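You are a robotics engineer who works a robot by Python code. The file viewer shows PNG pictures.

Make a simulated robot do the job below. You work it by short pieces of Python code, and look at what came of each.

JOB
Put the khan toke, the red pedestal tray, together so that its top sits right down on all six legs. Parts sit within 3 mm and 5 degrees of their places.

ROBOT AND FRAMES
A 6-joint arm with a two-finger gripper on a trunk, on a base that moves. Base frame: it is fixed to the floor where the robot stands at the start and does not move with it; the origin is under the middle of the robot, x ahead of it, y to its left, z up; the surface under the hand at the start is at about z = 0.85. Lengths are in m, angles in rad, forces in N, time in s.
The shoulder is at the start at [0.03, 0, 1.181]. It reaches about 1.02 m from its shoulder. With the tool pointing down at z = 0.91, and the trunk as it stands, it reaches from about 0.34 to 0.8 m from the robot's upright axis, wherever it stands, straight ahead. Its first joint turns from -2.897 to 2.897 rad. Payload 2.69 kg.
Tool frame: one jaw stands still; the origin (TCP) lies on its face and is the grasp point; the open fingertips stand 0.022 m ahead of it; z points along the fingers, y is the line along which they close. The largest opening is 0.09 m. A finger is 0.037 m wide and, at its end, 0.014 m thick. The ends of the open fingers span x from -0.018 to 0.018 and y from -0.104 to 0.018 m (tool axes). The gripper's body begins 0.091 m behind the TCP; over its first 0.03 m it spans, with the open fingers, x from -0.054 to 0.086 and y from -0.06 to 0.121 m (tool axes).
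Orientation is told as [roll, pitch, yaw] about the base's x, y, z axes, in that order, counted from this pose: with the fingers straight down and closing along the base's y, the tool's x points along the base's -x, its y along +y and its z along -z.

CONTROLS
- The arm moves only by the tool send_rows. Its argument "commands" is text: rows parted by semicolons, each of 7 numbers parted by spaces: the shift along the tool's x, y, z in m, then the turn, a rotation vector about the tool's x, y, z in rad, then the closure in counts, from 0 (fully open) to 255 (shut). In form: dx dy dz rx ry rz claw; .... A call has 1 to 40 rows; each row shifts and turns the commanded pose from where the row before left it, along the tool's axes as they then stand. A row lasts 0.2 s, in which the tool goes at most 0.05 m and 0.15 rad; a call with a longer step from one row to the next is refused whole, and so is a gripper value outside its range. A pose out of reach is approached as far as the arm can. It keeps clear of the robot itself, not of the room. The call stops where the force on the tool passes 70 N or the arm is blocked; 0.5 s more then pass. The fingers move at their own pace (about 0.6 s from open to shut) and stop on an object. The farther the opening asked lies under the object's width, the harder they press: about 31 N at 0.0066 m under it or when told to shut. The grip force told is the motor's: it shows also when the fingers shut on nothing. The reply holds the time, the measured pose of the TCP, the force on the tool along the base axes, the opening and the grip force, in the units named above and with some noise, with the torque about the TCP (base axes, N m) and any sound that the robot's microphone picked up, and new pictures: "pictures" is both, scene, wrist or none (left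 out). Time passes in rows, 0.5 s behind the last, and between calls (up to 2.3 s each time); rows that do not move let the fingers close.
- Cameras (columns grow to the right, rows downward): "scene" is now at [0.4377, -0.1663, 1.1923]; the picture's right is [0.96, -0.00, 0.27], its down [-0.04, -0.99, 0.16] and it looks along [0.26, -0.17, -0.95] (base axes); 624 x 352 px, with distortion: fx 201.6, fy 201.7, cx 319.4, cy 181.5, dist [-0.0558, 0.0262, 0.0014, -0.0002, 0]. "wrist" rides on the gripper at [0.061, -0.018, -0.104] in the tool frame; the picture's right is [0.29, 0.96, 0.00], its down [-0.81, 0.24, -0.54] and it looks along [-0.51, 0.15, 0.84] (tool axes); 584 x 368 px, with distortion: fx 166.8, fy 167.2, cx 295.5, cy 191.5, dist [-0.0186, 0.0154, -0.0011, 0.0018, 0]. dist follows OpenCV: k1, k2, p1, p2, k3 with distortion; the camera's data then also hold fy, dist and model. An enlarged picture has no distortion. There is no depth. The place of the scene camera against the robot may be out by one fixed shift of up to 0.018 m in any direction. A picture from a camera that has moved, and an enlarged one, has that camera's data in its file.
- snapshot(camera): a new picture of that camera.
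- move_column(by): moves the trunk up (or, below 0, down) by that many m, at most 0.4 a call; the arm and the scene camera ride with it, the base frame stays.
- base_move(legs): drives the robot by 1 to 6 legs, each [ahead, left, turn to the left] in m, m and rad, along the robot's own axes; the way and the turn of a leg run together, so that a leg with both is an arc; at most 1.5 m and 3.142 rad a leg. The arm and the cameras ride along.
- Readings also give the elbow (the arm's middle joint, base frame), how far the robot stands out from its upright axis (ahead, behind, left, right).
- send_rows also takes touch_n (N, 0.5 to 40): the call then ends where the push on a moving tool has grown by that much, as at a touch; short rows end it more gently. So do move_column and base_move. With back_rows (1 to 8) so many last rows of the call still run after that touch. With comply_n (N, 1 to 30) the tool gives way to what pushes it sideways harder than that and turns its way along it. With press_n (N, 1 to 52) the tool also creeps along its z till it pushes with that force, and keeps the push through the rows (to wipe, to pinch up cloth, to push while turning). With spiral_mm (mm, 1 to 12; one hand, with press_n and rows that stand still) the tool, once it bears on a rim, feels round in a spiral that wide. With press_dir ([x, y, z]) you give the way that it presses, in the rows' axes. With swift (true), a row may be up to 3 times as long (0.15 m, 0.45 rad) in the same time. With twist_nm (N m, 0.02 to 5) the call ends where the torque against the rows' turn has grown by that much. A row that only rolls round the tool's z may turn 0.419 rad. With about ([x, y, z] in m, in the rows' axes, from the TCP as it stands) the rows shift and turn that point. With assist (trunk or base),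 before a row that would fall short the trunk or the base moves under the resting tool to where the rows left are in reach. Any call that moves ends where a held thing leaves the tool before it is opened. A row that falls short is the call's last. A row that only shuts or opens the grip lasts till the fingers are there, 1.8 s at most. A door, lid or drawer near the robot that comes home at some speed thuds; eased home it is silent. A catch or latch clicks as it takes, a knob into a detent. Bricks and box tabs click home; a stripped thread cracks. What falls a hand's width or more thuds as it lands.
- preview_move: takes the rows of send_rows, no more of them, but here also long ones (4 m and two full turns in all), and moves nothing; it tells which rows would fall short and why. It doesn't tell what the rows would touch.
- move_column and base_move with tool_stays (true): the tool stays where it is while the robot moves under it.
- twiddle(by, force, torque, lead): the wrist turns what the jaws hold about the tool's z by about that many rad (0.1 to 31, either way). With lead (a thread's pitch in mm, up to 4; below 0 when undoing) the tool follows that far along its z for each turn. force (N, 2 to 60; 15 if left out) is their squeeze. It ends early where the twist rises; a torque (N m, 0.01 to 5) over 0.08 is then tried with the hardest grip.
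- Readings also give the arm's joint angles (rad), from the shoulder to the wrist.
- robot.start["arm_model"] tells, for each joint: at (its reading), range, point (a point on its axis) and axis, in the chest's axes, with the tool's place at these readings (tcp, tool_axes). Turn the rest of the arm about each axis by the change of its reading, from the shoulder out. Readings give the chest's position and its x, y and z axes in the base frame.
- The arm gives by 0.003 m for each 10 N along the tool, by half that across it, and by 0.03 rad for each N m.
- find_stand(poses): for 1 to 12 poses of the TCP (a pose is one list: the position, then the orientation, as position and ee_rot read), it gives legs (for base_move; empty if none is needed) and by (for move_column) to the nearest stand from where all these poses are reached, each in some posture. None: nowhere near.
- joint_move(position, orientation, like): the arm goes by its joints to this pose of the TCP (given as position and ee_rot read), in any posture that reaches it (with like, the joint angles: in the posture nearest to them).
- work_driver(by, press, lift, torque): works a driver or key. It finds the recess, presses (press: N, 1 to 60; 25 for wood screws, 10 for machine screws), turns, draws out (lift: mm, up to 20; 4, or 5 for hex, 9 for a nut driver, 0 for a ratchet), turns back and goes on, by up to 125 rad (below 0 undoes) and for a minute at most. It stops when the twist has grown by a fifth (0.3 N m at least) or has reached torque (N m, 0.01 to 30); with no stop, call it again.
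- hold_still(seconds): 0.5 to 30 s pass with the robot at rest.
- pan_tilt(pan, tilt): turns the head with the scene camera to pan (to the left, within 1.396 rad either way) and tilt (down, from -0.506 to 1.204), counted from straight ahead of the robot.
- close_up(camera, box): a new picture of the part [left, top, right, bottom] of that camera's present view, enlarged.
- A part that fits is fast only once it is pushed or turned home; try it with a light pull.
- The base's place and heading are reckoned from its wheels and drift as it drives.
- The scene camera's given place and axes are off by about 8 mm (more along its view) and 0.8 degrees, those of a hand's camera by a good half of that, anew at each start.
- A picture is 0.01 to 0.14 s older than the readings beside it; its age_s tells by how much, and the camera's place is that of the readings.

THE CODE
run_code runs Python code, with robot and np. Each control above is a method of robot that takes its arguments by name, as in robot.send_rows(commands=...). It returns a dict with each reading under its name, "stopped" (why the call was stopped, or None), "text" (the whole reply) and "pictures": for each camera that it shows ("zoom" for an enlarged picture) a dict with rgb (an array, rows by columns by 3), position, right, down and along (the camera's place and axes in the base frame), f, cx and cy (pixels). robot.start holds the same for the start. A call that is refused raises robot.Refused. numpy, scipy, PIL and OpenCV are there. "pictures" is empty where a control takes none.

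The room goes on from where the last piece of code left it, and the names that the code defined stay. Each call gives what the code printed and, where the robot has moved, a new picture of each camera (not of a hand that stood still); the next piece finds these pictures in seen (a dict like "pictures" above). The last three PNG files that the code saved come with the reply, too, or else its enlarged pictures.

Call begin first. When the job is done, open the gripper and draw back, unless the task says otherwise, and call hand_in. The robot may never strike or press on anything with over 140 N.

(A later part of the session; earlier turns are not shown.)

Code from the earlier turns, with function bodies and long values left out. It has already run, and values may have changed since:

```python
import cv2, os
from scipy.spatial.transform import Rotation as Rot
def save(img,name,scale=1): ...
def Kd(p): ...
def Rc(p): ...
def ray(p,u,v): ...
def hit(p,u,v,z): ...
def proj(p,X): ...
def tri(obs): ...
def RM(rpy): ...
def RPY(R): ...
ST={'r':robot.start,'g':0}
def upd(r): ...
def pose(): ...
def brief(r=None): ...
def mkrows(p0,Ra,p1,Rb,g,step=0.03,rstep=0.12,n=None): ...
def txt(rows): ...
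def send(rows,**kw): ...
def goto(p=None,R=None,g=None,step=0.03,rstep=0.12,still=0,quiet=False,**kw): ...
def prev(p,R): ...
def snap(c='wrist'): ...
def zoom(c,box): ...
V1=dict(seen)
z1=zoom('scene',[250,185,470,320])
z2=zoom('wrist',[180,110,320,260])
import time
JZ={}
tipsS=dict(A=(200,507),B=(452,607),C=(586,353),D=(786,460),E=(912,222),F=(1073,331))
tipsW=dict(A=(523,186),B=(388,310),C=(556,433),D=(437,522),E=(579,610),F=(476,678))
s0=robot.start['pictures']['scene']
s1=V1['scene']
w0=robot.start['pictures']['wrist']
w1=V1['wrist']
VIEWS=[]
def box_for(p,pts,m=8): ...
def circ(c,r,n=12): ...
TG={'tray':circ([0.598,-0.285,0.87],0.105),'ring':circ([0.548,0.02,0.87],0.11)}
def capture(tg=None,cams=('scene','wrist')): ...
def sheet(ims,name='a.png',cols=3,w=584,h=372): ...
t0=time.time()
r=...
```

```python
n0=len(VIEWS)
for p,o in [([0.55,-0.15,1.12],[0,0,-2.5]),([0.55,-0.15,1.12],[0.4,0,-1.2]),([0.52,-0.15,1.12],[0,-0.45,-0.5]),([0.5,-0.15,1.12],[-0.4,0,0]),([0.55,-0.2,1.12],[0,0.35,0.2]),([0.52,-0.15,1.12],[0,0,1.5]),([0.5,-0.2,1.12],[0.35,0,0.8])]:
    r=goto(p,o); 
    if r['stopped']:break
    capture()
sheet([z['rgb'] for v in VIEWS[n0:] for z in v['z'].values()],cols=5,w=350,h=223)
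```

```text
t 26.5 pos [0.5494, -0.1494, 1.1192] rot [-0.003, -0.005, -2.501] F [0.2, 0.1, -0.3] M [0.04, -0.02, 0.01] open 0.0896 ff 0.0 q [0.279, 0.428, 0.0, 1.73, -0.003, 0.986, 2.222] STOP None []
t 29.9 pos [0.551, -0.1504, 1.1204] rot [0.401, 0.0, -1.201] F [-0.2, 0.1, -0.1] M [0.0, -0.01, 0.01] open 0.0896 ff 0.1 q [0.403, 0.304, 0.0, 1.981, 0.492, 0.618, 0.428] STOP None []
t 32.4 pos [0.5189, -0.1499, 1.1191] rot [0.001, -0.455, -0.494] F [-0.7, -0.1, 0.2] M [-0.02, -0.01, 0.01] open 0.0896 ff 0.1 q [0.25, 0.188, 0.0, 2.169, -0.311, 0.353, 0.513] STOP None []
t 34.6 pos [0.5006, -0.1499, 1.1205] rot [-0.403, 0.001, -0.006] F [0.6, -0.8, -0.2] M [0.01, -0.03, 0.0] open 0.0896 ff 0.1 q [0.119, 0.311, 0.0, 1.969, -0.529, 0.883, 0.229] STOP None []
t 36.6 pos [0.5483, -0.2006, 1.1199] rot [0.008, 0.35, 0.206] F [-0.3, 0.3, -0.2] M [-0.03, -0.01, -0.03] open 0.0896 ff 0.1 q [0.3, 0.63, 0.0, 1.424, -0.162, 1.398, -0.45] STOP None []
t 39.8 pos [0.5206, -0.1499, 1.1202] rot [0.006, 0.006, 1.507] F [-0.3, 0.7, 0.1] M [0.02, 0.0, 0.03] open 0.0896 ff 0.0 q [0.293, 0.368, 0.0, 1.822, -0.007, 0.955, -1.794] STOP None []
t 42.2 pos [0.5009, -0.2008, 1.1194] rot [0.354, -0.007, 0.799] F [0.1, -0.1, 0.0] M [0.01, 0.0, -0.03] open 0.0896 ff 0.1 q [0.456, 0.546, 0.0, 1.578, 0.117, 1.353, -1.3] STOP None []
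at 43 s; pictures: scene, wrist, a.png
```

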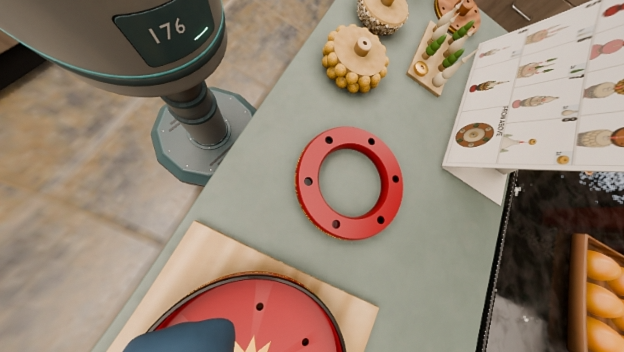

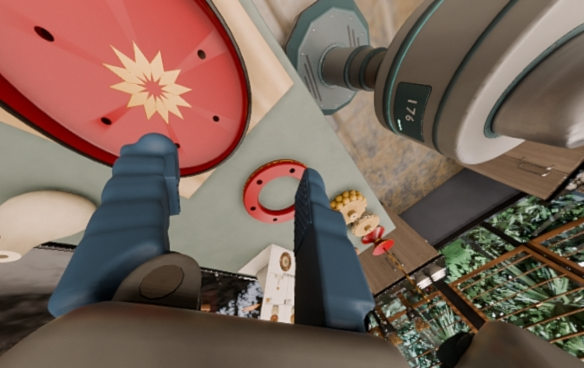

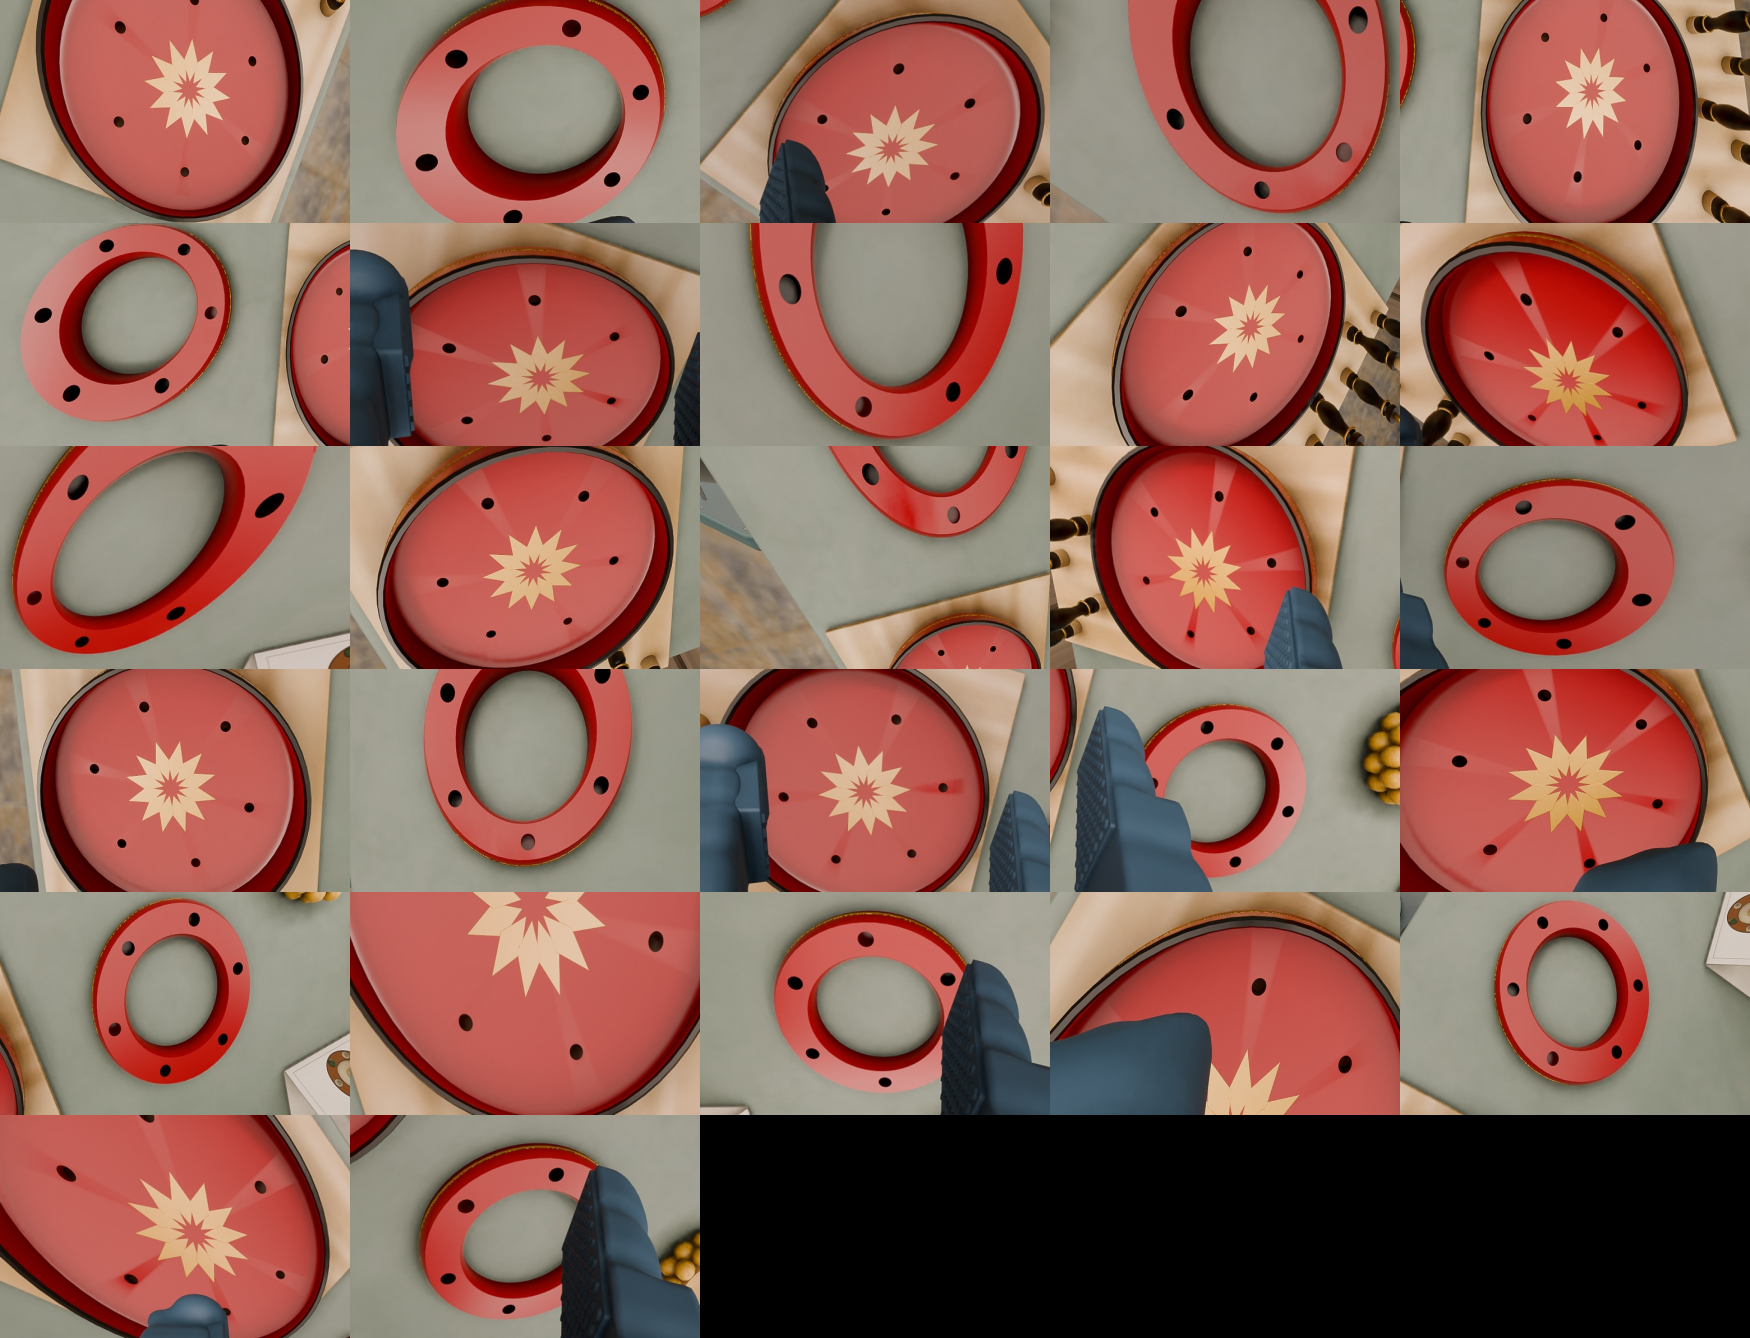

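```python
from scipy import ndimage as ndi
from scipy.optimize import least_squares
def blobs(img):
    R=img[:,:,0].astype(float); G=img[:,:,1].astype(float)
    R=cv2.GaussianBlur(R,(0,0),0.7)
    bg=cv2.morphologyEx(R,cv2.MORPH_CLOSE,cv2.getStructuringElement(cv2.MORPH_ELLIPSE,(61,61)))
    m=(R<0.72*bg)
    lab,n=ndi.label(ndi.binary_fill_holes(m)&(ndi.binary_dilation(m,iterations=3)))
    out=[]
    for i,sl in enumerate(ndi.find_objects(lab)):
        mm=lab==i+1; a=mm.sum()
        if a<40 or a>2500: continue
        if sl[0].start<2 or sl[1].start<2 or sl[0].stop>img.shape[0]-2 or sl[1].stop>img.shape[1]-2: continue
        ring=ndi.binary_dilation(mm,iterations=5)&~ndi.binary_dilation(mm,iterations=2)
        red=(R[ring]>1.4*G[ring])&(R[ring]>110)
        if red.mean()<0.97: continue
        ys,xs=np.nonzero(mm); C=np.cov(xs,ys); ea=4*np.pi*np.sqrt(np.linalg.det(C))
        if abs(a/ea-1)>0.03: continue
        out.append((xs.mean(),ys.mean(),a))
    return out
OBS=[]
cen={'tray':np.array([0.598,-0.285]),'ring':np.array([0.548,0.02])}
for vi,v in enumerate(VIEWS):
    for (c,n),z in v['z'].items():
        for u,w,a in blobs(z['rgb']):
            X=hit(z,u,w,0.872); d=X[:2]-cen[n]
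            if 0.05<np.linalg.norm(d)<0.125: OBS.append([vi,c,n,u,w,a,np.degrees(np.arctan2(d[1],d[0])),np.linalg.norm(d)])
for n in cen:
    print(n,sorted(int(o[6]) for o in OBS if o[2]==n))
```

```text
tray [-179, -178, -178, -177, -176, -173, -172, -171, -170, -170, -169, -167, -167, -167, -166, -160, -159, -158, -157, -156, -121, -121, -121, -120, -119, -119, -113, -111, -110, -110, -109, -107, -107, -106, -105, -105, -105, -105, -104, -104, -101, -70, -66, -64, -61, -59, -59, -58, -58, -58, -58, -57, -57, -57, -56, -56, -55, -54, -54, -52, -19, -14, -13, -12, -12, -9, -7, -7, -6, -5, -5, -4, -1, 0, 0, 0, 1, 1, 4, 37, 38, 40, 42, 42, 45, 45, 46, 46, 48, 50, 51, 52, 55, 55, 60, 61, 61, 62, 63, 64, 64, 95, 113, 114, 114, 114, 115, 115, 116, 117, 117, 118, 118, 118, 120, 120, 120, 121, 123, 123, 124, 125, 126, 127, 133, 133, 178]
ring [-143, -142, -142, -141, -141, -139, -134, -133, -132, -130, -127, -127, -126, -125, -124, -123, -122, -122, -122, -121, -121, -120, -85, -80, -79, -74, -73, -73, -73, -71, -70, -69, -68, -68, -67, -67, -66, -66, -66, -64, -64, -64, -63, -24, -22, -21, -20, -18, -17, -16, -16, -15, -15, -14, -13, -11, -11, -11, -10, -7, -7, -6, 29, 31, 31, 33, 33, 34, 35, 36, 36, 37, 40, 42, 42, 43, 50, 51, 52, 53, 90, 91, 92, 92, 93, 94, 94, 95, 95, 96, 102, 102, 108, 115, 155, 156, 156, 159, 160, 161, 161, 162, 163, 164, 164, 166, 169, 176, 178]
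at 43 s; pictures: none, as the robot has not moved
```

```python
ph0={'tray':-3,'ring':-15}
# nominal mounts
NOM={}
for c in ('scene','wrist'):
    ts=[];Rs=[]
    for v in VIEWS:
        p0,Ra=v['pose'];p=v['full'][c]; ts.append(Ra.T@(p['position']-p0));Rs.append(Ra.T@Rc(p))
    NOM[c]=(np.mean(ts,0),Rot.from_matrix(Rs).mean().as_matrix()); print(c,NOM[c][0],np.std(ts,0),np.abs((Rot.from_matrix(Rs)*Rot.from_matrix(NOM[c][1]).inv()).as_rotvec()).max())
CAL={'scene':np.zeros(6),'wrist':np.zeros(6)}
def fix(p,c,x=None):
    x=CAL[c] if x is None else x
    R=Rc(p); q=dict(p); q['position']=np.array(p['position'])+R@x[:3]
    R2=R@Rot.from_rotvec(x[3:6]).as_matrix(); q['right'],q['down'],q['along']=R2.T; return q
def pproj(z,X):
    Xc=(np.atleast_2d(X)-z['position'])@np.array([z['right'],z['down'],z['along']]).T
    return Xc[:,:2]/Xc[:,2:]*z['f']+[z['cx'],z['cy']]
groups={}
for o in OBS:
    k=int(np.round((o[6]-ph0[o[2]])/60))%6
    groups.setdefault((o[0],o[1],o[2]),[]).append((k,o[3],o[4]))
def hexa(h): return np.array([[h[0]+h[3]*np.cos(h[4]+k*np.pi/3),h[1]+h[3]*np.sin(h[4]+k*np.pi/3),h[2]] for k in range(6)])
def res(x,det=False):
    out=[];H={'tray':hexa(x[12:17]),'ring':hexa(x[17:22])};D={}
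    for (vi,c,n),l in groups.items():
        z=fix(VIEWS[vi]['z'][(c,n)],c,x[:6] if c=='scene' else x[6:12]); l=np.array(l)
        X=H[n][l[:,0].astype(int)]
        e=(pproj(z,X)+x[22:24]-l[:,1:])/z['f']*((X-z['position'])@z['along'])[:,None]*1000
        out.append(e.ravel());D[(vi,c,n)]=e
    return D if det else np.concatenate(out)
x0=np.r_[np.zeros(12),0.598,-0.285,0.87,0.088,np.radians(-3),0.548,0.02,0.87,0.088,np.radians(-15),0,0]
s=least_squares(res,x0,loss='soft_l1',f_scale=0.5,x_scale=np.r_[np.ones(22)*0.001,1,1])
np.set_printoptions(precision=4,suppress=True,linewidth=160)
print(s.x[:6],s.x[6:12],s.x[12:17],s.x[17:22],s.x[22:],sep='\n'); e=res(s.x);print(np.sqrt((e**2).mean()),np.median(abs(e)))
for k,e in res(s.x,True).items(): print(k,len(e),e.mean(0).round(2),e.std(0).round(2))
```

```text
scene [-0.0327468   0.09504322 -0.04622126] [0.00050638 0.0005073  0.00060916] 0.00252979165721696
wrist [ 0.06060317 -0.01763031 -0.10337793] [0.00114855 0.00103729 0.00089139] 0.0029197791365963397
[-0.0001  0.0127 -0.001  -0.0212 -0.0007  0.0052]
[-0.0093 -0.004  -0.0101  0.0027  0.0104  0.0001]
[ 0.601  -0.3025  0.877   0.0856  0.011 ]
[ 0.5535  0.017   0.8732  0.0853 -0.2705]
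[-6.8572  4.1086]
3.3934369245706075 1.0569284347759196
(0, 'scene', 'tray') 6 [-0.02  0.39] [0.38 0.08]
(0, 'wrist', 'tray') 5 [ 2.15 -1.29] [0.67 0.38]
(0, 'wrist', 'ring') 6 [-0.46 -0.59] [1.15 0.43]
(1, 'scene', 'tray') 6 [-0.57  1.  ] [0.52 0.21]
(1, 'scene', 'ring') 4 [0.22 0.28] [0.37 0.5 ]
(1, 'wrist', 'tray') 6 [1.29 1.59] [0.74 0.17]
(1, 'wrist', 'ring') 4 [-0.26  1.3 ] [0.8  0.37]
(2, 'scene', 'tray') 6 [0.76 0.21] [0.49 0.28]
(2, 'scene', 'ring') 6 [-0.12  1.35] [0.17 0.69]
(2, 'wrist', 'tray') 5 [ 1.01 -1.1 ] [0.75 0.53]
(2, 'wrist', 'ring') 6 [0.36 0.35] [0.66 0.29]
(3, 'scene', 'tray') 5 [ 1.36 -1.03] [0.37 0.18]
(3, 'scene', 'ring') 6 [0.58 0.64] [0.19 0.56]
(3, 'wrist', 'tray') 6 [-1.98 -2.5 ] [0.65 0.54]
(3, 'wrist', 'ring') 6 [-2.67 -0.3 ] [0.85 0.21]
(4, 'scene', 'tray') 6 [ 0.7  -2.53] [0.25 0.06]
(4, 'scene', 'ring') 6 [-0.23 -1.13] [0.3  0.55]
(4, 'wrist', 'tray') 3 [-4.74 -2.3 ] [0.49 0.31]
(4, 'wrist', 'ring') 4 [-3.64 -0.72] [0.35 0.46]
(5, 'scene', 'tray') 5 [-1.47 -3.51] [0.27 0.18]
(5, 'scene', 'ring') 5 [-1.31 -1.74] [0.44 0.42]
(5, 'wrist', 'tray') 5 [-9.78  0.47] [0.94 0.38]
(5, 'wrist', 'ring') 4 [-7.05  1.32] [0.59 0.26]
(6, 'scene', 'tray') 6 [ 0.52 -3.45] [0.57 0.47]
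(6, 'scene', 'ring') 6 [ 0.03 -2.63] [0.45 0.13]
(6, 'wrist', 'tray') 6 [-3.39 -1.46] [0.58 0.57]
(6, 'wrist', 'ring') 4 [-0.49 -1.56] [0.5  0.63]
(7, 'scene', 'tray') 6 [ 2.85 -1.24] [1.11 0.67]
(7, 'wrist', 'tray') 7 [-8.23 -3.37] [19.7   1.21]
(7, 'wrist', 'ring') 5 [ 1.41 -1.13] [0.94 0.49]
(8, 'scene', 'tray') 6 [1.05 1.14] [0.64 0.2 ]
(8, 'scene', 'ring') 2 [0.95 4.04] [0.38 0.01]
(8, 'wrist', 'tray') 6 [1.11 1.35] [0.74 0.52]
(8, 'wrist', 'ring') 6 [0.77 1.26] [0.22 0.66]
(9, 'scene', 'tray') 6 [-0.95  0.73] [0.17 0.21]
(9, 'scene', 'ring') 4 [-1.33  0.11] [0.75 0.62]
(9, 'wrist', 'tray') 6 [0.13 0.54] [0.19 0.26]
(9, 'wrist', 'ring') 4 [-0.64 -0.06] [0.52 0.27]
(10, 'scene', 'tray') 5 [-2.15  0.56] [0.65 0.12]
(10, 'scene', 'ring') 6 [-2.28  2.26] [0.33 0.54]
(10, 'wrist', 'tray') 3 [2.22 6.71] [1.04 0.88]
(10, 'wrist', 'ring') 5 [0.09 5.76] [0.47 0.43]
(11, 'scene', 'tray') 2 [ 0.25 -0.65] [0.01 0.13]
(11, 'scene', 'ring') 6 [-0.02  0.2 ] [0.41 0.48]
(11, 'wrist', 'tray') 4 [2.32 0.62] [0.78 0.5 ]
(11, 'wrist', 'ring') 4 [1.32 2.09] [0.54 0.37]
at 43 s; pictures: none, as the robot has not moved
```

```python
for vi,v in enumerate(VIEWS):
    p0,Ra=v['pose']
    print(vi,*[ ((Ra.T@(v['full'][c]['position']-p0)-NOM[c][0])*1000).round(1) for c in ('scene','wrist')],*[(Rot.from_matrix(Ra.T@Rc(v['full'][c])@NOM[c][1].T).as_rotvec()*1000).round(1) for c in ('scene','wrist')], v['r']['chest position'],v['r']['robot x, y, heading'])
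print(groups[(7,'wrist','tray')])
for vi in (0,5,10):
    v=VIEWS[vi]
    for k,z in v['z'].items(): print(vi,k,z['position']-v['full'][k[0]]['position'],z['along']-v['full'][k[0]]['along'],z['f'],z['cx'],z['cy'])
```

```text
0 [-0.2 -0.6  0.9] [-0.5 -0.5  0.9] [ 1.2 -0.9 -0.1] [ 2.3 -1.6  1. ] [0.0029, -0.0023, 1.1802] [0.0033, 0.0002, 0.006]
1 [ 0.  -0.6 -0. ] [-0.9  0.7 -0.3] [ 1.3  0.7 -0.4] [ 1.   0.3 -0.7] [0.0042, -0.0015, 1.1801] [0.0033, 0.0002, 0.006]
2 [-0.2  0.2  0.9] [-1.   0.3  1.1] [-1.2 -0.3  0.2] [-1.2  0.8 -0.7] [0.0039, -0.0009, 1.1801] [0.0033, 0.0002, 0.006]
3 [ 0.7  0.7 -0.6] [ 1.5  0.2 -1.9] [ 0.3 -0.5  0.7] [-0.9  0.1 -0.6] [0.0033, -0.0003, 1.1801] [0.0033, 0.0002, 0.006]
4 [ 0.1 -0.2  0.9] [ 1.1 -0.7 -0.1] [-0.5  2.5 -1.2] [-0.1  2.9 -2.7] [0.0033, -0.0004, 1.1801] [0.0033, 0.0002, 0.006]
5 [0.2 0.3 0.1] [1.1 0.7 0.7] [ 1.1 -0.4 -0.4] [1.  0.8 0.4] [0.0033, -0.0005, 1.1801] [0.0033, 0.0002, 0.006]
6 [-0.3 -0.8 -0.7] [ 1.5 -2.3 -0.7] [-0.3 -0.3  0.3] [ 0.2 -0.6  0.7] [0.0036, -0.001, 1.1806] [0.0033, 0.0002, 0.006]
7 [-1.2 -0.2 -0.8] [-0.5 -0.4 -0.7] [-1.3  0.3  0.3] [-0.9 -1.4  1.7] [0.0033, -0.0006, 1.1806] [0.0033, 0.0002, 0.006]
8 [ 1.  -0.2 -0.5] [ 1.3  0.5 -0.1] [-0.2 -1.2  0.2] [ 0.5 -0.5 -0.2] [0.0031, -0.0001, 1.1814] [0.0033, 0.0002, 0.006]
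9 [-0.1  0.9 -0.1] [-1.   2.1  0.9] [ 0.8  1.1 -1.1] [-0.6 -0.2 -1.3] [0.0046, -0.0007, 1.1805] [0.0033, 0.0002, 0.006]
10 [-0.1 -0.  -0.5] [-1.  -1.  -0.7] [-0.5 -1.7  0.6] [-0.6 -0.5  1.1] [0.0031, -0.0004, 1.1807] [0.0033, 0.0002, 0.006]
11 [0.1 0.4 0.4] [-1.7  0.3  0.9] [-0.6  0.8  0.9] [-0.9  0.   1.3] [0.0029, -0.0017, 1.1808] [0.0033, 0.0002, 0.006]
[(3, np.float64(210.15960912052117), np.float64(127.35179153094462)), (2, np.float64(362.6044776119403), np.float64(181.96641791044777)), (2, np.float64(464.3134328358209), np.float64(185.01492537313433)), (4, np.float64(148.16216216216216), np.float64(221.07027027027027)), (1, np.float64(403.2317880794702), np.float64(303.5629139072848)), (5, np.float64(219.82242990654206), np.float64(324.6448598130841)), (0, np.float64(329.16037735849056), np.float64(357.4339622641509))]
0 ('scene', 'tray') [0. 0. 0.] [0. 0. 0.] 481.8 321.4 325.0
0 ('wrist', 'tray') [0. 0. 0.] [0. 0. 0.] 757.5 132.8 242.5
0 ('wrist', 'ring') [0. 0. 0.] [0. 0. 0.] 785.0 -375.1 185.4
5 ('scene', 'tray') [0. 0. 0.] [0. 0. 0.] 402.4 434.4 316.7
5 ('scene', 'ring') [0. 0. 0.] [0. 0. 0.] 560.5 759.6 -135.5
5 ('wrist', 'tray') [0. 0. 0.] [0. 0. 0.] 585.4 103.9 317.5
5 ('wrist', 'ring') [0. 0. 0.] [0. 0. 0.] 542.2 527.7 617.4
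10 ('scene', 'tray') [0. 0. 0.] [0. 0. 0.] 459.0 736.5 -47.8
10 ('scene', 'ring') [0. 0. 0.] [0. 0. 0.] 492.1 244.0 100.3
10 ('wrist', 'tray') [0. 0. 0.] [0. 0. 0.] 605.7 417.2 689.7
10 ('wrist', 'ring') [0. 0. 0.] [0. 0. 0.] 687.5 408.5 212.6
at 43 s; pictures: none, as the robot has not moved
```

```python
groups[(7,'wrist','tray')]=[g for g in groups[(7,'wrist','tray')] if not (g[0]==2 and g[1]<400)] if False else groups[(7,'wrist','tray')]
e=res(s.x,True)[(7,'wrist','tray')];print(e)
groups[(7,'wrist','tray')]=[g for g,ee in zip(groups[(7,'wrist','tray')],e) if np.abs(ee).max()<15]
def model(x,z,c,vi):
    i=0 if c=='scene' else 1
    y=x[10+i*16:10+(i+1)*16]
    R=Rc(z); pos=z['position']+R@y[:3]+y[6:9]; R2=Rot.from_rotvec(y[9:12]).as_matrix()@R@Rot.from_rotvec(y[3:6]).as_matrix()
    return pos,R2,y[12],y[13:15],y[15]
def res2(x,det=False):
    out=[];H={'tray':hexa(x[0:5]),'ring':hexa(x[5:10])};D={}
    for (vi,c,n),l in groups.items():
        z=VIEWS[vi]['z'][(c,n)]; l=np.array(l); pos,R,fs,pp,k1=model(x,z,c,vi)
        Xc=(H[n][l[:,0].astype(int)]-pos)@R
        nn=Xc[:,:2]/Xc[:,2:]; nn=nn*(1+fs+k1*(nn**2).sum(1,keepdims=True))+pp
        e=(nn-(l[:,1:]-[z['cx'],z['cy']])/z['f'])*Xc[:,2:]*1000
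        out.append(e.ravel());D[(vi,c,n)]=e
    return D if det else np.concatenate(out)
def fit2(sel):
    xx=np.r_[0.598,-0.285,0.87,0.088,np.radians(-3),0.548,0.02,0.87,0.088,np.radians(-15),np.zeros(32)]
    idx=list(range(10))+[10+j for j in sel]+[26+j for j in sel]
    def f(y): x=xx.copy();x[idx]=y;return res2(x)
    s=least_squares(f,xx[idx],loss='soft_l1',f_scale=0.7,x_scale=0.001); xx[idx]=s.x
    e=res2(xx);print(sel,'rms',np.sqrt((e**2).mean()).round(3));print(xx[:5],xx[5:10],xx[10:26],xx[26:],sep='\n');return xx
xa=fit2(list(range(6)));xb=fit2(list(range(9)));xc=fit2(list(range(12)));xd=fit2(list(range(6))+[12,13,14,15]);xe=fit2(list(range(16)))
```

```text
[[  0.8144  -4.1853]
 [  1.3916  -3.8412]
 [-56.4342  -5.5745]
 [ -0.7454  -3.2171]
 [  0.163   -2.8812]
 [ -1.6168  -1.9079]
 [ -1.2098  -1.9493]]
[0, 1, 2, 3, 4, 5] rms 2.242
[ 0.601  -0.3025  0.8768  0.0857  0.0083]
[ 0.5534  0.0173  0.8729  0.0853 -0.2717]
[ 0.0041  0.0096 -0.0013 -0.022   0.0004  0.0056  0.      0.      0.      0.      0.      0.      0.      0.      0.      0.    ]
[-0.0051 -0.0073 -0.0099  0.0016  0.0112 -0.0002  0.      0.      0.      0.      0.      0.      0.      0.      0.      0.    ]
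[0, 1, 2, 3, 4, 5, 6, 7, 8] rms 0.588
[ 0.5994 -0.3479  0.8589  0.0858  0.0096]
[ 0.5517 -0.0267  0.8506  0.086  -0.2719]
[ 0.0019  0.009   0.0024 -0.0187  0.0007  0.0042 -0.0003 -0.0472 -0.0138  0.      0.      0.      0.      0.      0.      0.    ]
[-0.0032 -0.005  -0.0111  0.0009  0.0006 -0.0034 -0.0048 -0.0425 -0.021   0.      0.      0.      0.      0.      0.      0.    ]
[0, 1, 2, 3, 4, 5, 6, 7, 8, 9, 10, 11] rms 0.536
[ 0.5998 -0.4034  0.8516  0.0858  0.0116]
[ 0.5514 -0.0824  0.8437  0.086  -0.2694]
[ 0.0017  0.009   0.0023 -0.0185  0.0007  0.004  -0.0002 -0.1032 -0.021   0.001  -0.0002  0.0017  0.      0.      0.      0.    ]
[-0.0025 -0.0056 -0.0114 -0.0011 -0.0041 -0.0004 -0.005  -0.0988 -0.0284  0.0018 -0.0005  0.0071  0.      0.      0.      0.    ]
[0, 1, 2, 3, 4, 5, 12, 13, 14, 15] rms 2.114
[ 0.6015 -0.3026  0.8783  0.0857  0.0087]
[ 0.5537  0.0161  0.8756  0.085  -0.2714]
[-0.0017  0.0113  0.0183 -0.0128 -0.0073  0.0068  0.      0.      0.      0.      0.      0.     -0.0614 -0.0269 -0.0063 -0.0081]
[-0.0046 -0.0061 -0.0072  0.001   0.0089  0.0004  0.      0.      0.      0.      0.      0.     -0.0096 -0.      0.0013 -0.0015]
[0, 1, 2, 3, 4, 5, 6, 7, 8, 9, 10, 11, 12, 13, 14, 15] rms 0.516
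[ 0.5999 -0.2405  0.8687  0.0858  0.0111]
[ 0.5515  0.0804  0.8608  0.0859 -0.2694]
[ 0.0014  0.009   0.0031 -0.0181  0.0006  0.004  -0.0002  0.0599 -0.0041  0.0006 -0.0003  0.0017 -0.0023 -0.0013 -0.0008 -0.0006]
[-0.0035 -0.0056 -0.011  -0.0039 -0.0049 -0.0001 -0.0052  0.0648 -0.0113  0.0004 -0.0013  0.0064 -0.0004 -0.0035  0.0031 -0.002 ]
at 43 s; pictures: none, as the robot has not moved
```

```python
def fit3(idx,x0=None):
    xx=np.r_[0.598,-0.3,0.87,0.088,0,0.548,0.02,0.87,0.088,np.radians(-15),np.zeros(32)]
    def f(y): x=xx.copy();x[idx]=y;return res2(x)
    s=least_squares(f,xx[idx],loss='soft_l1',f_scale=0.7,x_scale=0.001); xx[idx]=s.x
    e=res2(xx);print('rms',np.sqrt((e**2).mean()).round(3));print(xx[:5],xx[5:10],xx[10:26],xx[26:],sep='\n');return xx
idx=list(range(10))+list(range(10,19))+list(range(26,32))
xf=fit3(idx)
for k,e in res2(xf,True).items(): print(k,len(e),e.mean(0).round(2),e.std(0).round(2))
model0=model
def model(x,z,c,vi):
    p0,Ra=VIEWS[vi]['pose']; q=dict(z); q['position']=p0+Ra@NOM[c][0]; q['right'],q['down'],q['along']=(Ra@NOM[c][1]).T
    return model0(x,q,c,vi)
xg=fit3(idx)
model=model0
```

```text
rms 0.588
[ 0.6042 -0.3054  0.8799  0.0858  0.0096]
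[ 0.5565  0.0158  0.8716  0.086  -0.2719]
[ 0.0019  0.009   0.0024 -0.0187  0.0007  0.0042  0.0045 -0.0047  0.0072  0.      0.      0.      0.      0.      0.      0.    ]
[-0.0032 -0.005  -0.0111  0.0009  0.0006 -0.0034  0.      0.      0.      0.      0.      0.      0.      0.      0.      0.    ]
(0, 'scene', 'tray') 6 [-0.03 -0.18] [0.08 0.04]
(0, 'wrist', 'tray') 5 [ 1.24 -0.03] [0.17 0.09]
(0, 'wrist', 'ring') 6 [ 0.69 -0.48] [0.19 0.12]
(1, 'scene', 'tray') 6 [-0.03 -0.04] [0.07 0.04]
(1, 'scene', 'ring') 4 [-0.1  0. ] [0.06 0.05]
(1, 'wrist', 'tray') 6 [-0.81 -0.38] [0.1  0.06]
(1, 'wrist', 'ring') 4 [-1.34 -0.56] [0.1  0.07]
(2, 'scene', 'tray') 6 [-0.05  0.05] [0.06 0.04]
(2, 'scene', 'ring') 6 [-0.06  0.04] [0.03 0.07]
(2, 'wrist', 'tray') 5 [ 0.11 -0.34] [0.19 0.19]
(2, 'wrist', 'ring') 6 [ 0.18 -0.08] [0.13 0.14]
(3, 'scene', 'tray') 5 [0.04 0.12] [0.08 0.04]
(3, 'scene', 'ring') 6 [0.06 0.01] [0.09 0.1 ]
(3, 'wrist', 'tray') 6 [ 0.22 -0.31] [0.18 0.09]
(3, 'wrist', 'ring') 6 [-0.1   0.54] [0.45 0.39]
(4, 'scene', 'tray') 6 [-0.    0.08] [0.05 0.03]
(4, 'scene', 'ring') 6 [ 0.01 -0.02] [0.11 0.11]
(4, 'wrist', 'tray') 3 [-0.41 -0.22] [0.14 0.04]
(4, 'wrist', 'ring') 4 [-0.23  0.6 ] [0.35 0.44]
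(5, 'scene', 'tray') 5 [0.04 0.05] [0.12 0.06]
(5, 'scene', 'ring') 5 [-0.06 -0.06] [0.08 0.08]
(5, 'wrist', 'tray') 5 [-1.88  0.08] [0.14 0.1 ]
(5, 'wrist', 'ring') 4 [-2.01 -0.16] [0.24 0.09]
(6, 'scene', 'tray') 6 [-0.04 -0.02] [0.09 0.1 ]
(6, 'scene', 'ring') 6 [ 0.01 -0.05] [0.09 0.05]
(6, 'wrist', 'tray') 6 [1.47 0.7 ] [0.19 0.05]
(6, 'wrist', 'ring') 4 [1.17 1.37] [0.32 0.23]
(7, 'scene', 'tray') 6 [ 0.05 -0.03] [0.06 0.06]
(7, 'wrist', 'tray') 6 [ 0.99 -0.13] [0.05 0.09]
(7, 'wrist', 'ring') 5 [ 0.65 -0.37] [0.24 0.06]
(8, 'scene', 'tray') 6 [ 0.04 -0.02] [0.09 0.02]
(8, 'scene', 'ring') 2 [-0.03 -0.02] [0.09 0.03]
(8, 'wrist', 'tray') 6 [-0.19  1.18] [0.11 0.11]
(8, 'wrist', 'ring') 6 [-0.02  0.85] [0.13 0.15]
(9, 'scene', 'tray') 6 [ 0.07 -0.06] [0.1  0.05]
(9, 'scene', 'ring') 4 [-0.05  0.02] [0.03 0.07]
(9, 'wrist', 'tray') 6 [-1.64 -0.29] [0.34 0.29]
(9, 'wrist', 'ring') 4 [-0.68 -0.41] [0.06 0.19]
(10, 'scene', 'tray') 5 [-0.01  0.02] [0.12 0.03]
(10, 'scene', 'ring') 6 [0.04 0.02] [0.1  0.06]
(10, 'wrist', 'tray') 3 [0.16 0.96] [0.31 0.26]
(10, 'wrist', 'ring') 5 [0.06 0.69] [0.06 0.22]
(11, 'scene', 'tray') 2 [-0.06  0.06] [0.01 0.03]
(11, 'scene', 'ring') 6 [0.06 0.07] [0.07 0.06]
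(11, 'wrist', 'tray') 4 [-0.33 -1.39] [0.47 0.24]
(11, 'wrist', 'ring') 4 [ 0.08 -0.65] [0.13 0.27]
rms 0.523
[ 0.6037 -0.306   0.8809  0.0854  0.0097]
[ 0.5562  0.0127  0.8734  0.0851 -0.2712]
[ 0.0014  0.0094  0.003  -0.0188  0.0012  0.0032  0.0043 -0.0059  0.0069  0.      0.      0.      0.      0.      0.      0.    ]
[-0.0017 -0.0065 -0.0099 -0.0024 -0.0046 -0.0051  0.      0.      0.      0.      0.      0.      0.      0.      0.      0.    ]
at 43 s; pictures: none, as the robot has not moved
```

```python
def toolpose(ps):
    R=Rc(ps)@NOM['scene'][1].T; return np.array(ps['position'])-R@NOM['scene'][0],R
for v in VIEWS: v['tp']=toolpose(v['full']['scene'])
def model(x,z,c,vi):
    p0,Ra=VIEWS[vi]['tp']; q=dict(z); q['position']=p0+Ra@NOM[c][0]; q['right'],q['down'],q['along']=(Ra@NOM[c][1]).T
    return model0(x,q,c,vi)
xh=fit3(idx)
xi=fit3(idx+[22,38])
XC=xh
def cal(z,c,tp):
    p0,Ra=tp; q=dict(z); q['position']=p0+Ra@NOM[c][0]; q['right'],q['down'],q['along']=(Ra@NOM[c][1]).T
    pos,R,_,_,_=model0(XC,q,c,0); q['position']=pos; q['right'],q['down'],q['along']=R.T; q['tp']=tp; q['cam']=c; return q
def draw(p,curves,sc=2,col=(0,255,0)):
    im=cv2.resize(p['rgb'],None,fx=sc,fy=sc,interpolation=cv2.INTER_CUBIC)
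    for cv in curves:
        uv=(proj(p,cv)+0.5)*sc-0.5
        if len(uv)==1: cv2.drawMarker(im,tuple(int(round(a)) for a in uv[0]),col,cv2.MARKER_CROSS,9,1)
        else: cv2.polylines(im,[np.round(uv*16).astype(np.int32)],False,col,1,cv2.LINE_AA,4)
    return im
I=(np.zeros(3),np.eye(3))
zc=cal(JZ[190][0],'wrist',I)
face=[[-0.018,0,0.022],[0.018,0,0.022],[0.018,0,-0.022],[-0.018,0,-0.022],[-0.018,0,0.022]]
save(draw(zc,[face,[[0,0,0]]],2.5),'a.png')
print(zc['position'])
```

```text
rms 0.064
[ 0.6041 -0.3068  0.88    0.0859  0.0094]
[ 0.5563  0.0146  0.8719  0.086  -0.2718]
[ 0.0018  0.0088  0.0023 -0.0191  0.0009  0.0041  0.0044 -0.006   0.0075  0.      0.      0.      0.      0.      0.      0.    ]
[-0.0024 -0.0059 -0.0116 -0.0014 -0.0028 -0.0046  0.      0.      0.      0.      0.      0.      0.      0.      0.      0.    ]
rms 0.063
[ 0.6041 -0.3068  0.88    0.0859  0.0094]
[ 0.5563  0.0146  0.8719  0.086  -0.2718]
[ 0.0018  0.0088  0.0021 -0.0192  0.001   0.0041  0.0043 -0.006   0.0075  0.      0.      0.      0.0007  0.      0.      0.    ]
[-0.0024 -0.0058 -0.0116 -0.0013 -0.0029 -0.0046  0.      0.      0.      0.      0.      0.     -0.0003  0.      0.      0.    ]
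[ 0.0706 -0.0232 -0.11  ]
at 43 s; pictures: a.png
```

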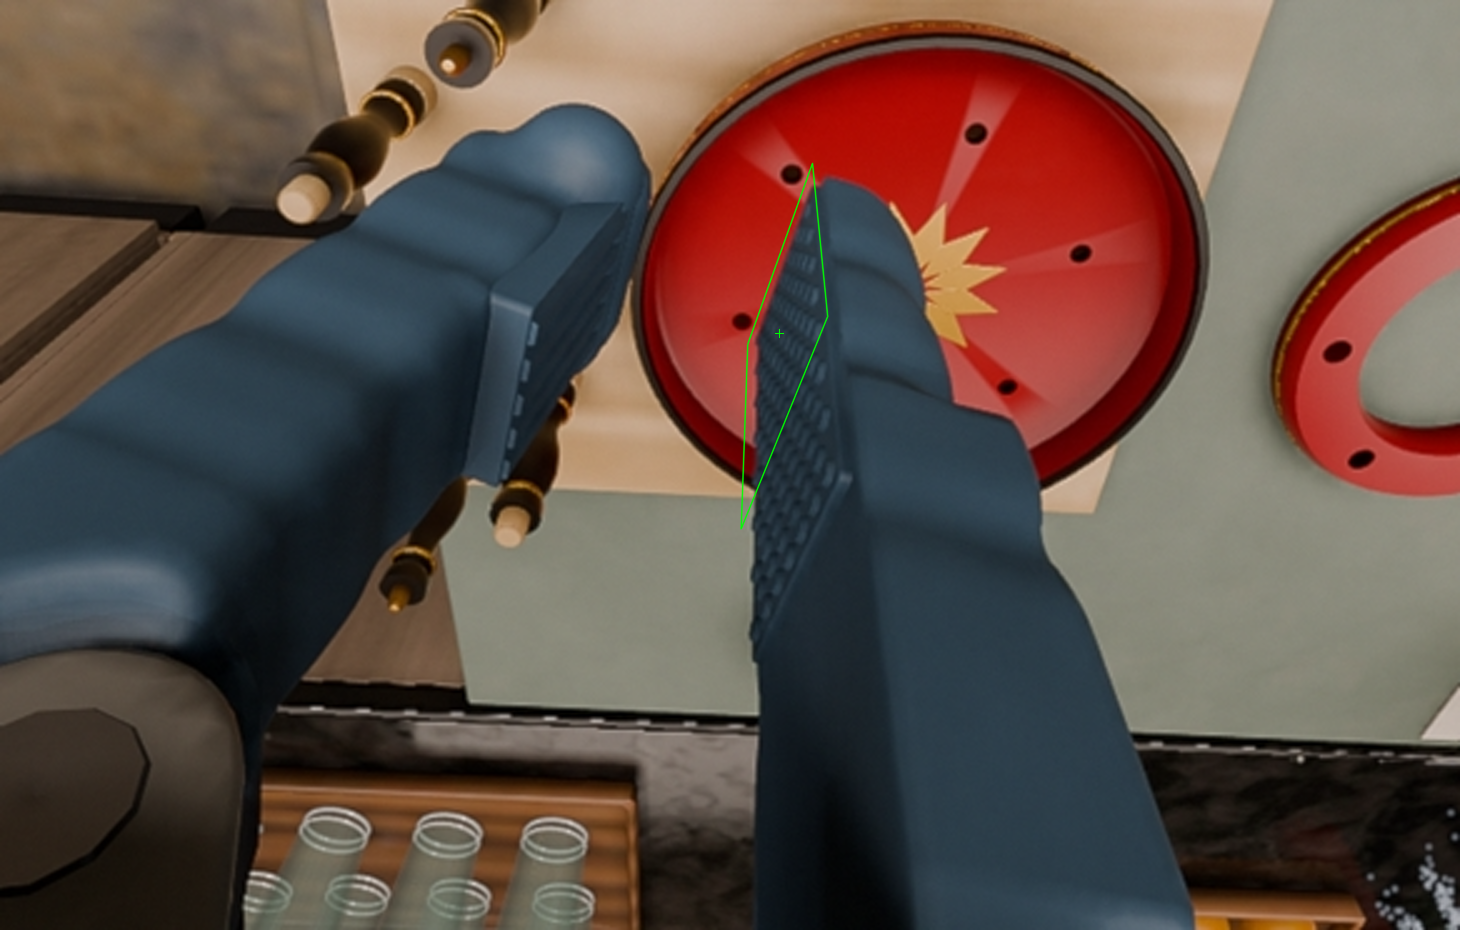

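```python
def capture(tg=None,cams=('scene','wrist')):
    tg={} if tg is None else tg
    upd(robot.hold_still(seconds=0.5))
    ps=snap('scene'); tp=toolpose(ps)
    v={'pose':pose(),'r':ST['r'],'full':{},'z':{},'tp':tp}
    for c in cams:
        p=cal(ps if c=='scene' else snap(c),c,tp); v['full'][c]=p
        for n,pts in tg.items():
            b=box_for(p,pts,4)
            if b: v['z'][(c,n)]=cal(zoom(c,b),c,tp)
    VIEWS.append(v); return v
tp1=toolpose(V1['scene']); z1c=cal(z1,'scene',tp1); z2c=cal(z2,'wrist',tp1)
LEG={}
for k in tipsS:
    X,e=tri([(z1c,tipsS[k][0]/2-.25,tipsS[k][1]/2-.25),(z2c,tipsW[k][0]/2-.25,tipsW[k][1]/2-.25)]); LEG[k]=X; print(k,X,e)
def legbox(X,z0=0.86): return circ([X[0],X[1],z0],0.018,6)+circ([X[0],X[1],X[2]+0.005],0.018,6)
r=goto([0.52,-0.2,1.14],[0,0,-1.57]); r=goto([0.56,-0.3,1.10],[0,0,-1.57])
v=capture({k:legbox(X) for k,X in LEG.items()},cams=('scene',)); VL1=v
sheet([z['rgb'] for z in v['z'].values()],cols=2,w=624*5//4,h=350*5//4)
```

```text
A [ 0.5156 -0.5161  0.9819] [0.02, 0.02]
B [ 0.582  -0.5621  0.9806] [0.65, 0.65]
C [ 0.6204 -0.491   0.9815] [0.27, 0.27]
D [ 0.6874 -0.5373  0.9808] [0.42, 0.42]
E [ 0.7259 -0.4661  0.9804] [0.35, 0.35]
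F [ 0.7915 -0.511   0.9816] [0.35, 0.35]
t 47.1 pos [0.5195, -0.1984, 1.1404] rot [-0.005, -0.004, -1.576] F [-0.2, -0.3, -0.5] M [0.02, 0.05, 0.01] open 0.0896 ff 0.0 q [0.386, 0.379, 0.0, 1.749, -0.005, 1.016, 1.196] STOP None []
t 48.5 pos [0.5588, -0.2993, 1.1014] rot [0.003, 0.002, -1.571] F [-0.2, -0.8, 0.7] M [-0.02, -0.04, -0.02] open 0.0896 ff 0.1 q [0.517, 0.595, 0.0, 1.499, 0.003, 1.042, 1.052] STOP None []
at 49 s; pictures: scene, wrist, a.png
```

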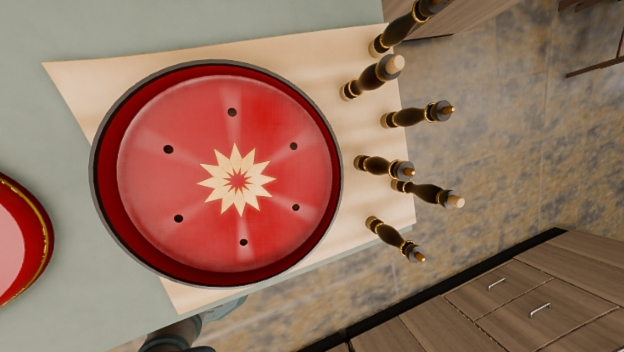

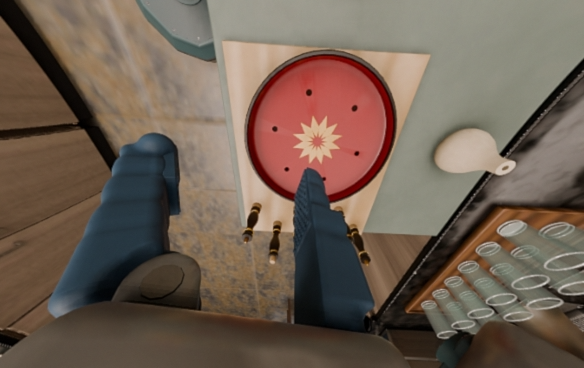

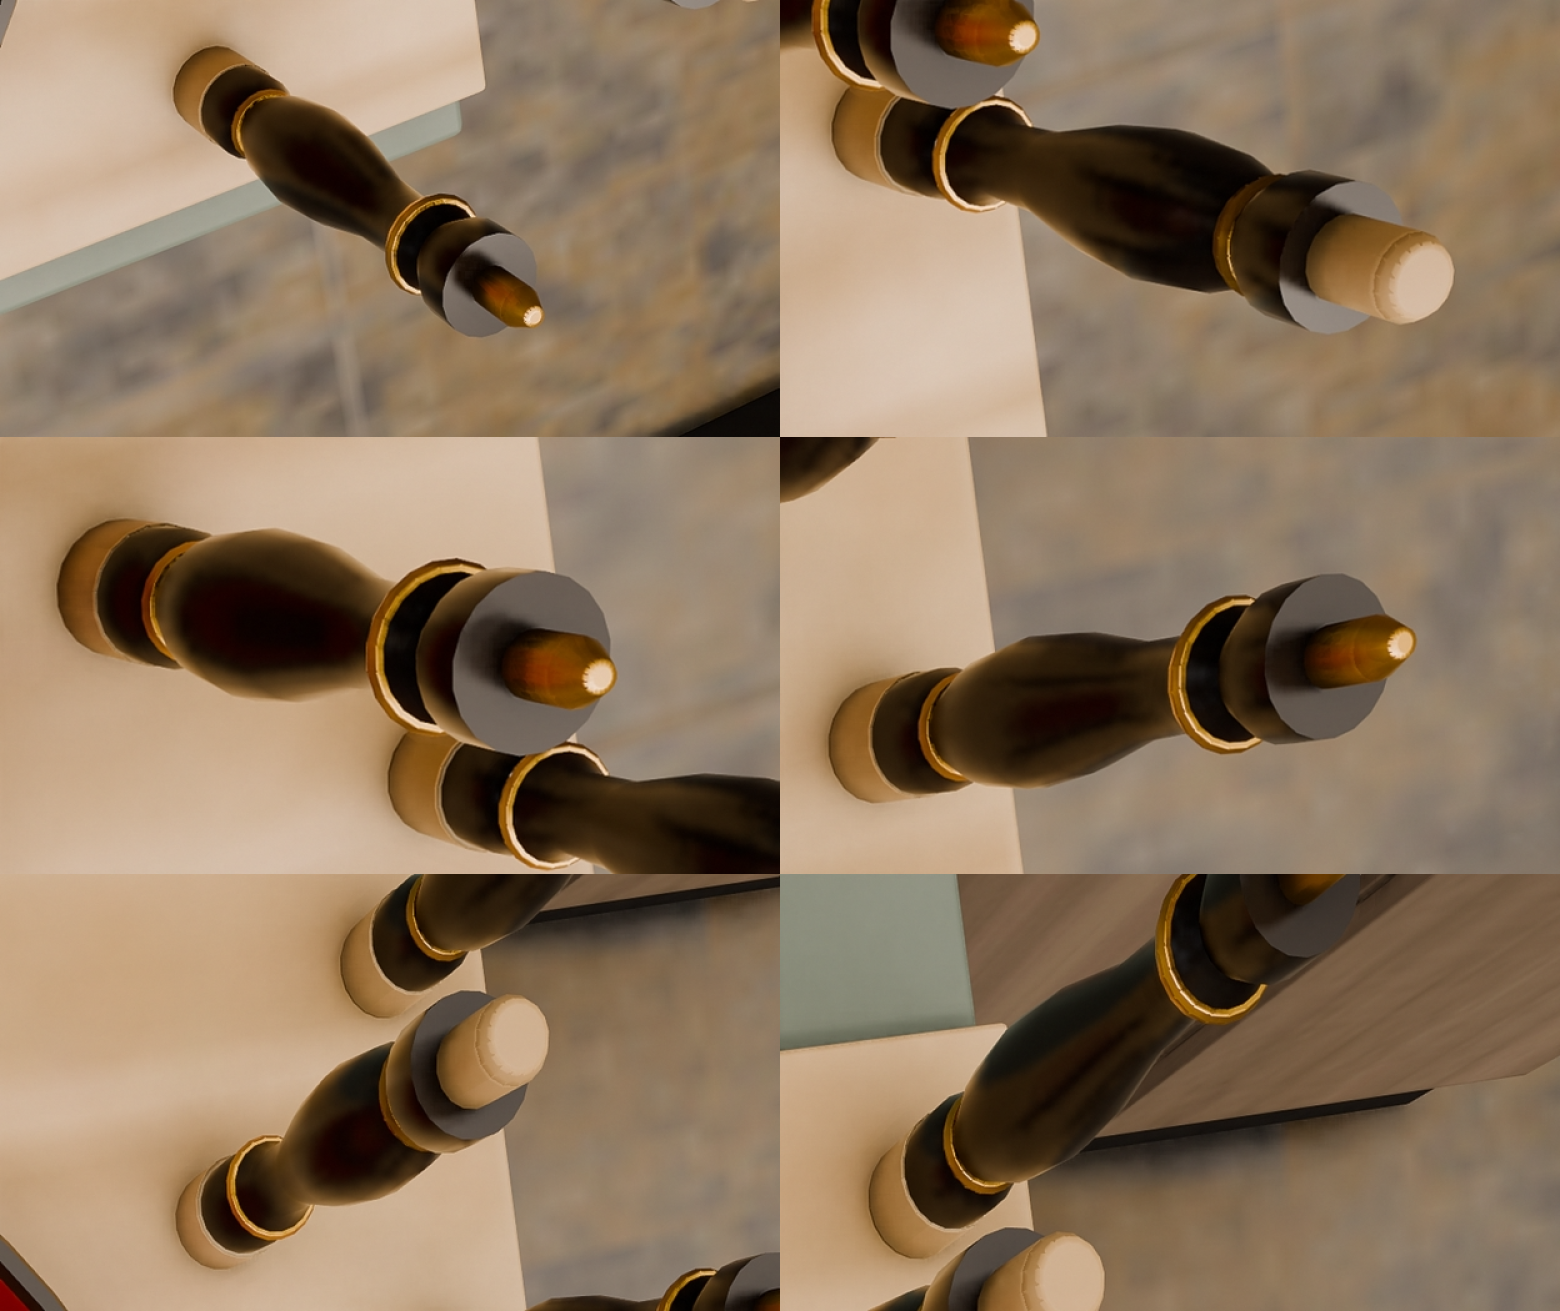

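```python
ps=VL1['full']['scene']; pw=VL1['full']['wrist']
for uv in [(370,323),(470,268),(555,230),(310,346)]: print('cab',hit(ps,*uv,0.0))
for uv in [(0,30),(60,90),(108,140)]: print('cabw',hit(pw,*uv,0.0))
for uv in [(150,327),(240,290),(400,238)]: print('table edge',hit(ps,*uv,0.85))
for uv in [(207,5),(222,110),(236,190),(380,233),(430,235)]: print('table edge w',hit(pw,*uv,0.85))
s11=VIEWS[11]; save(np.vstack([VIEWS[0]['full']['wrist']['rgb'],VIEWS[8]['full']['wrist']['rgb'],VIEWS[9]['full']['wrist']['rgb']]),'a.png',1.5)
print(robot.find_stand(poses=[[0.7915,-0.511,0.95,0,0,0],[0.7915,-0.511,1.08,0,0,0],[0.64,0.0,0.95,0,0,0],[0.58,0.1,1.08,0,0,0],[0.47,0.04,0.95,0,0,0]]))
```

```text
Traceback (most recent call last):
  File "code18", line 2, in <module>
    ps=VL1['full']['scene']; pw=VL1['full']['wrist']
                                ~~~~~~~~~~~^^^^^^^^^
KeyError: 'wrist'
at 49 s; pictures: none, as the robot has not moved
```

```python
ps=VL1['full']['scene']; pw=cal(snap('wrist'),'wrist',VL1['tp'])
for uv in [(370,323),(470,268),(555,230),(310,346)]: print('cab',hit(ps,*uv,0.0))
for uv in [(0,30),(60,90),(108,140)]: print('cabw',hit(pw,*uv,0.0))
for uv in [(150,327),(240,290),(400,238)]: print('table edge',hit(ps,*uv,0.85))
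for uv in [(207,5),(222,110),(236,190),(380,233),(430,235)]: print('table edge w',hit(pw,*uv,0.85))
save(np.vstack([VIEWS[0]['full']['wrist']['rgb'],VIEWS[8]['full']['wrist']['rgb'],VIEWS[9]['full']['wrist']['rgb']]),'a.png',1.5)
print(robot.find_stand(poses=[[0.7915,-0.511,0.95,0,0,0],[0.7915,-0.511,1.08,0,0,0],[0.64,0.0,0.95,0,0,0],[0.58,0.1,1.08,0,0,0],[0.47,0.04,0.95,0,0,0]]))
```

```text
cab [-0.7124 -1.0648  0.    ]
cab [-0.4272 -2.0448  0.    ]
cab [-0.2028 -3.1298  0.    ]
cab [-0.7724 -0.5856  0.    ]
cabw [-0.9432 -0.4869  0.    ]
cabw [-0.8297 -0.6896  0.    ]
cabw [-0.6669 -0.944   0.    ]
table edge [ 0.3879 -0.1648  0.85  ]
table edge [ 0.422  -0.2924  0.85  ]
table edge [ 0.4712 -0.587   0.85  ]
table edge w [ 0.3797 -0.173   0.85  ]
table edge w [ 0.4088 -0.3103  0.85  ]
table edge w [ 0.4551 -0.4897  0.85  ]
table edge w [ 0.8925 -0.5183  0.85  ]
table edge w [ 1.0443 -0.4815  0.85  ]
{'stopped': None, 'text': 'legs: [[0.15, -0.45, 0.0]]\nby: 0.0', 'legs': [[0.15, -0.45, 0.0]], 'by': 0.0, 'pictures': {}}
at 49 s; pictures: scene, wrist, a.png
```

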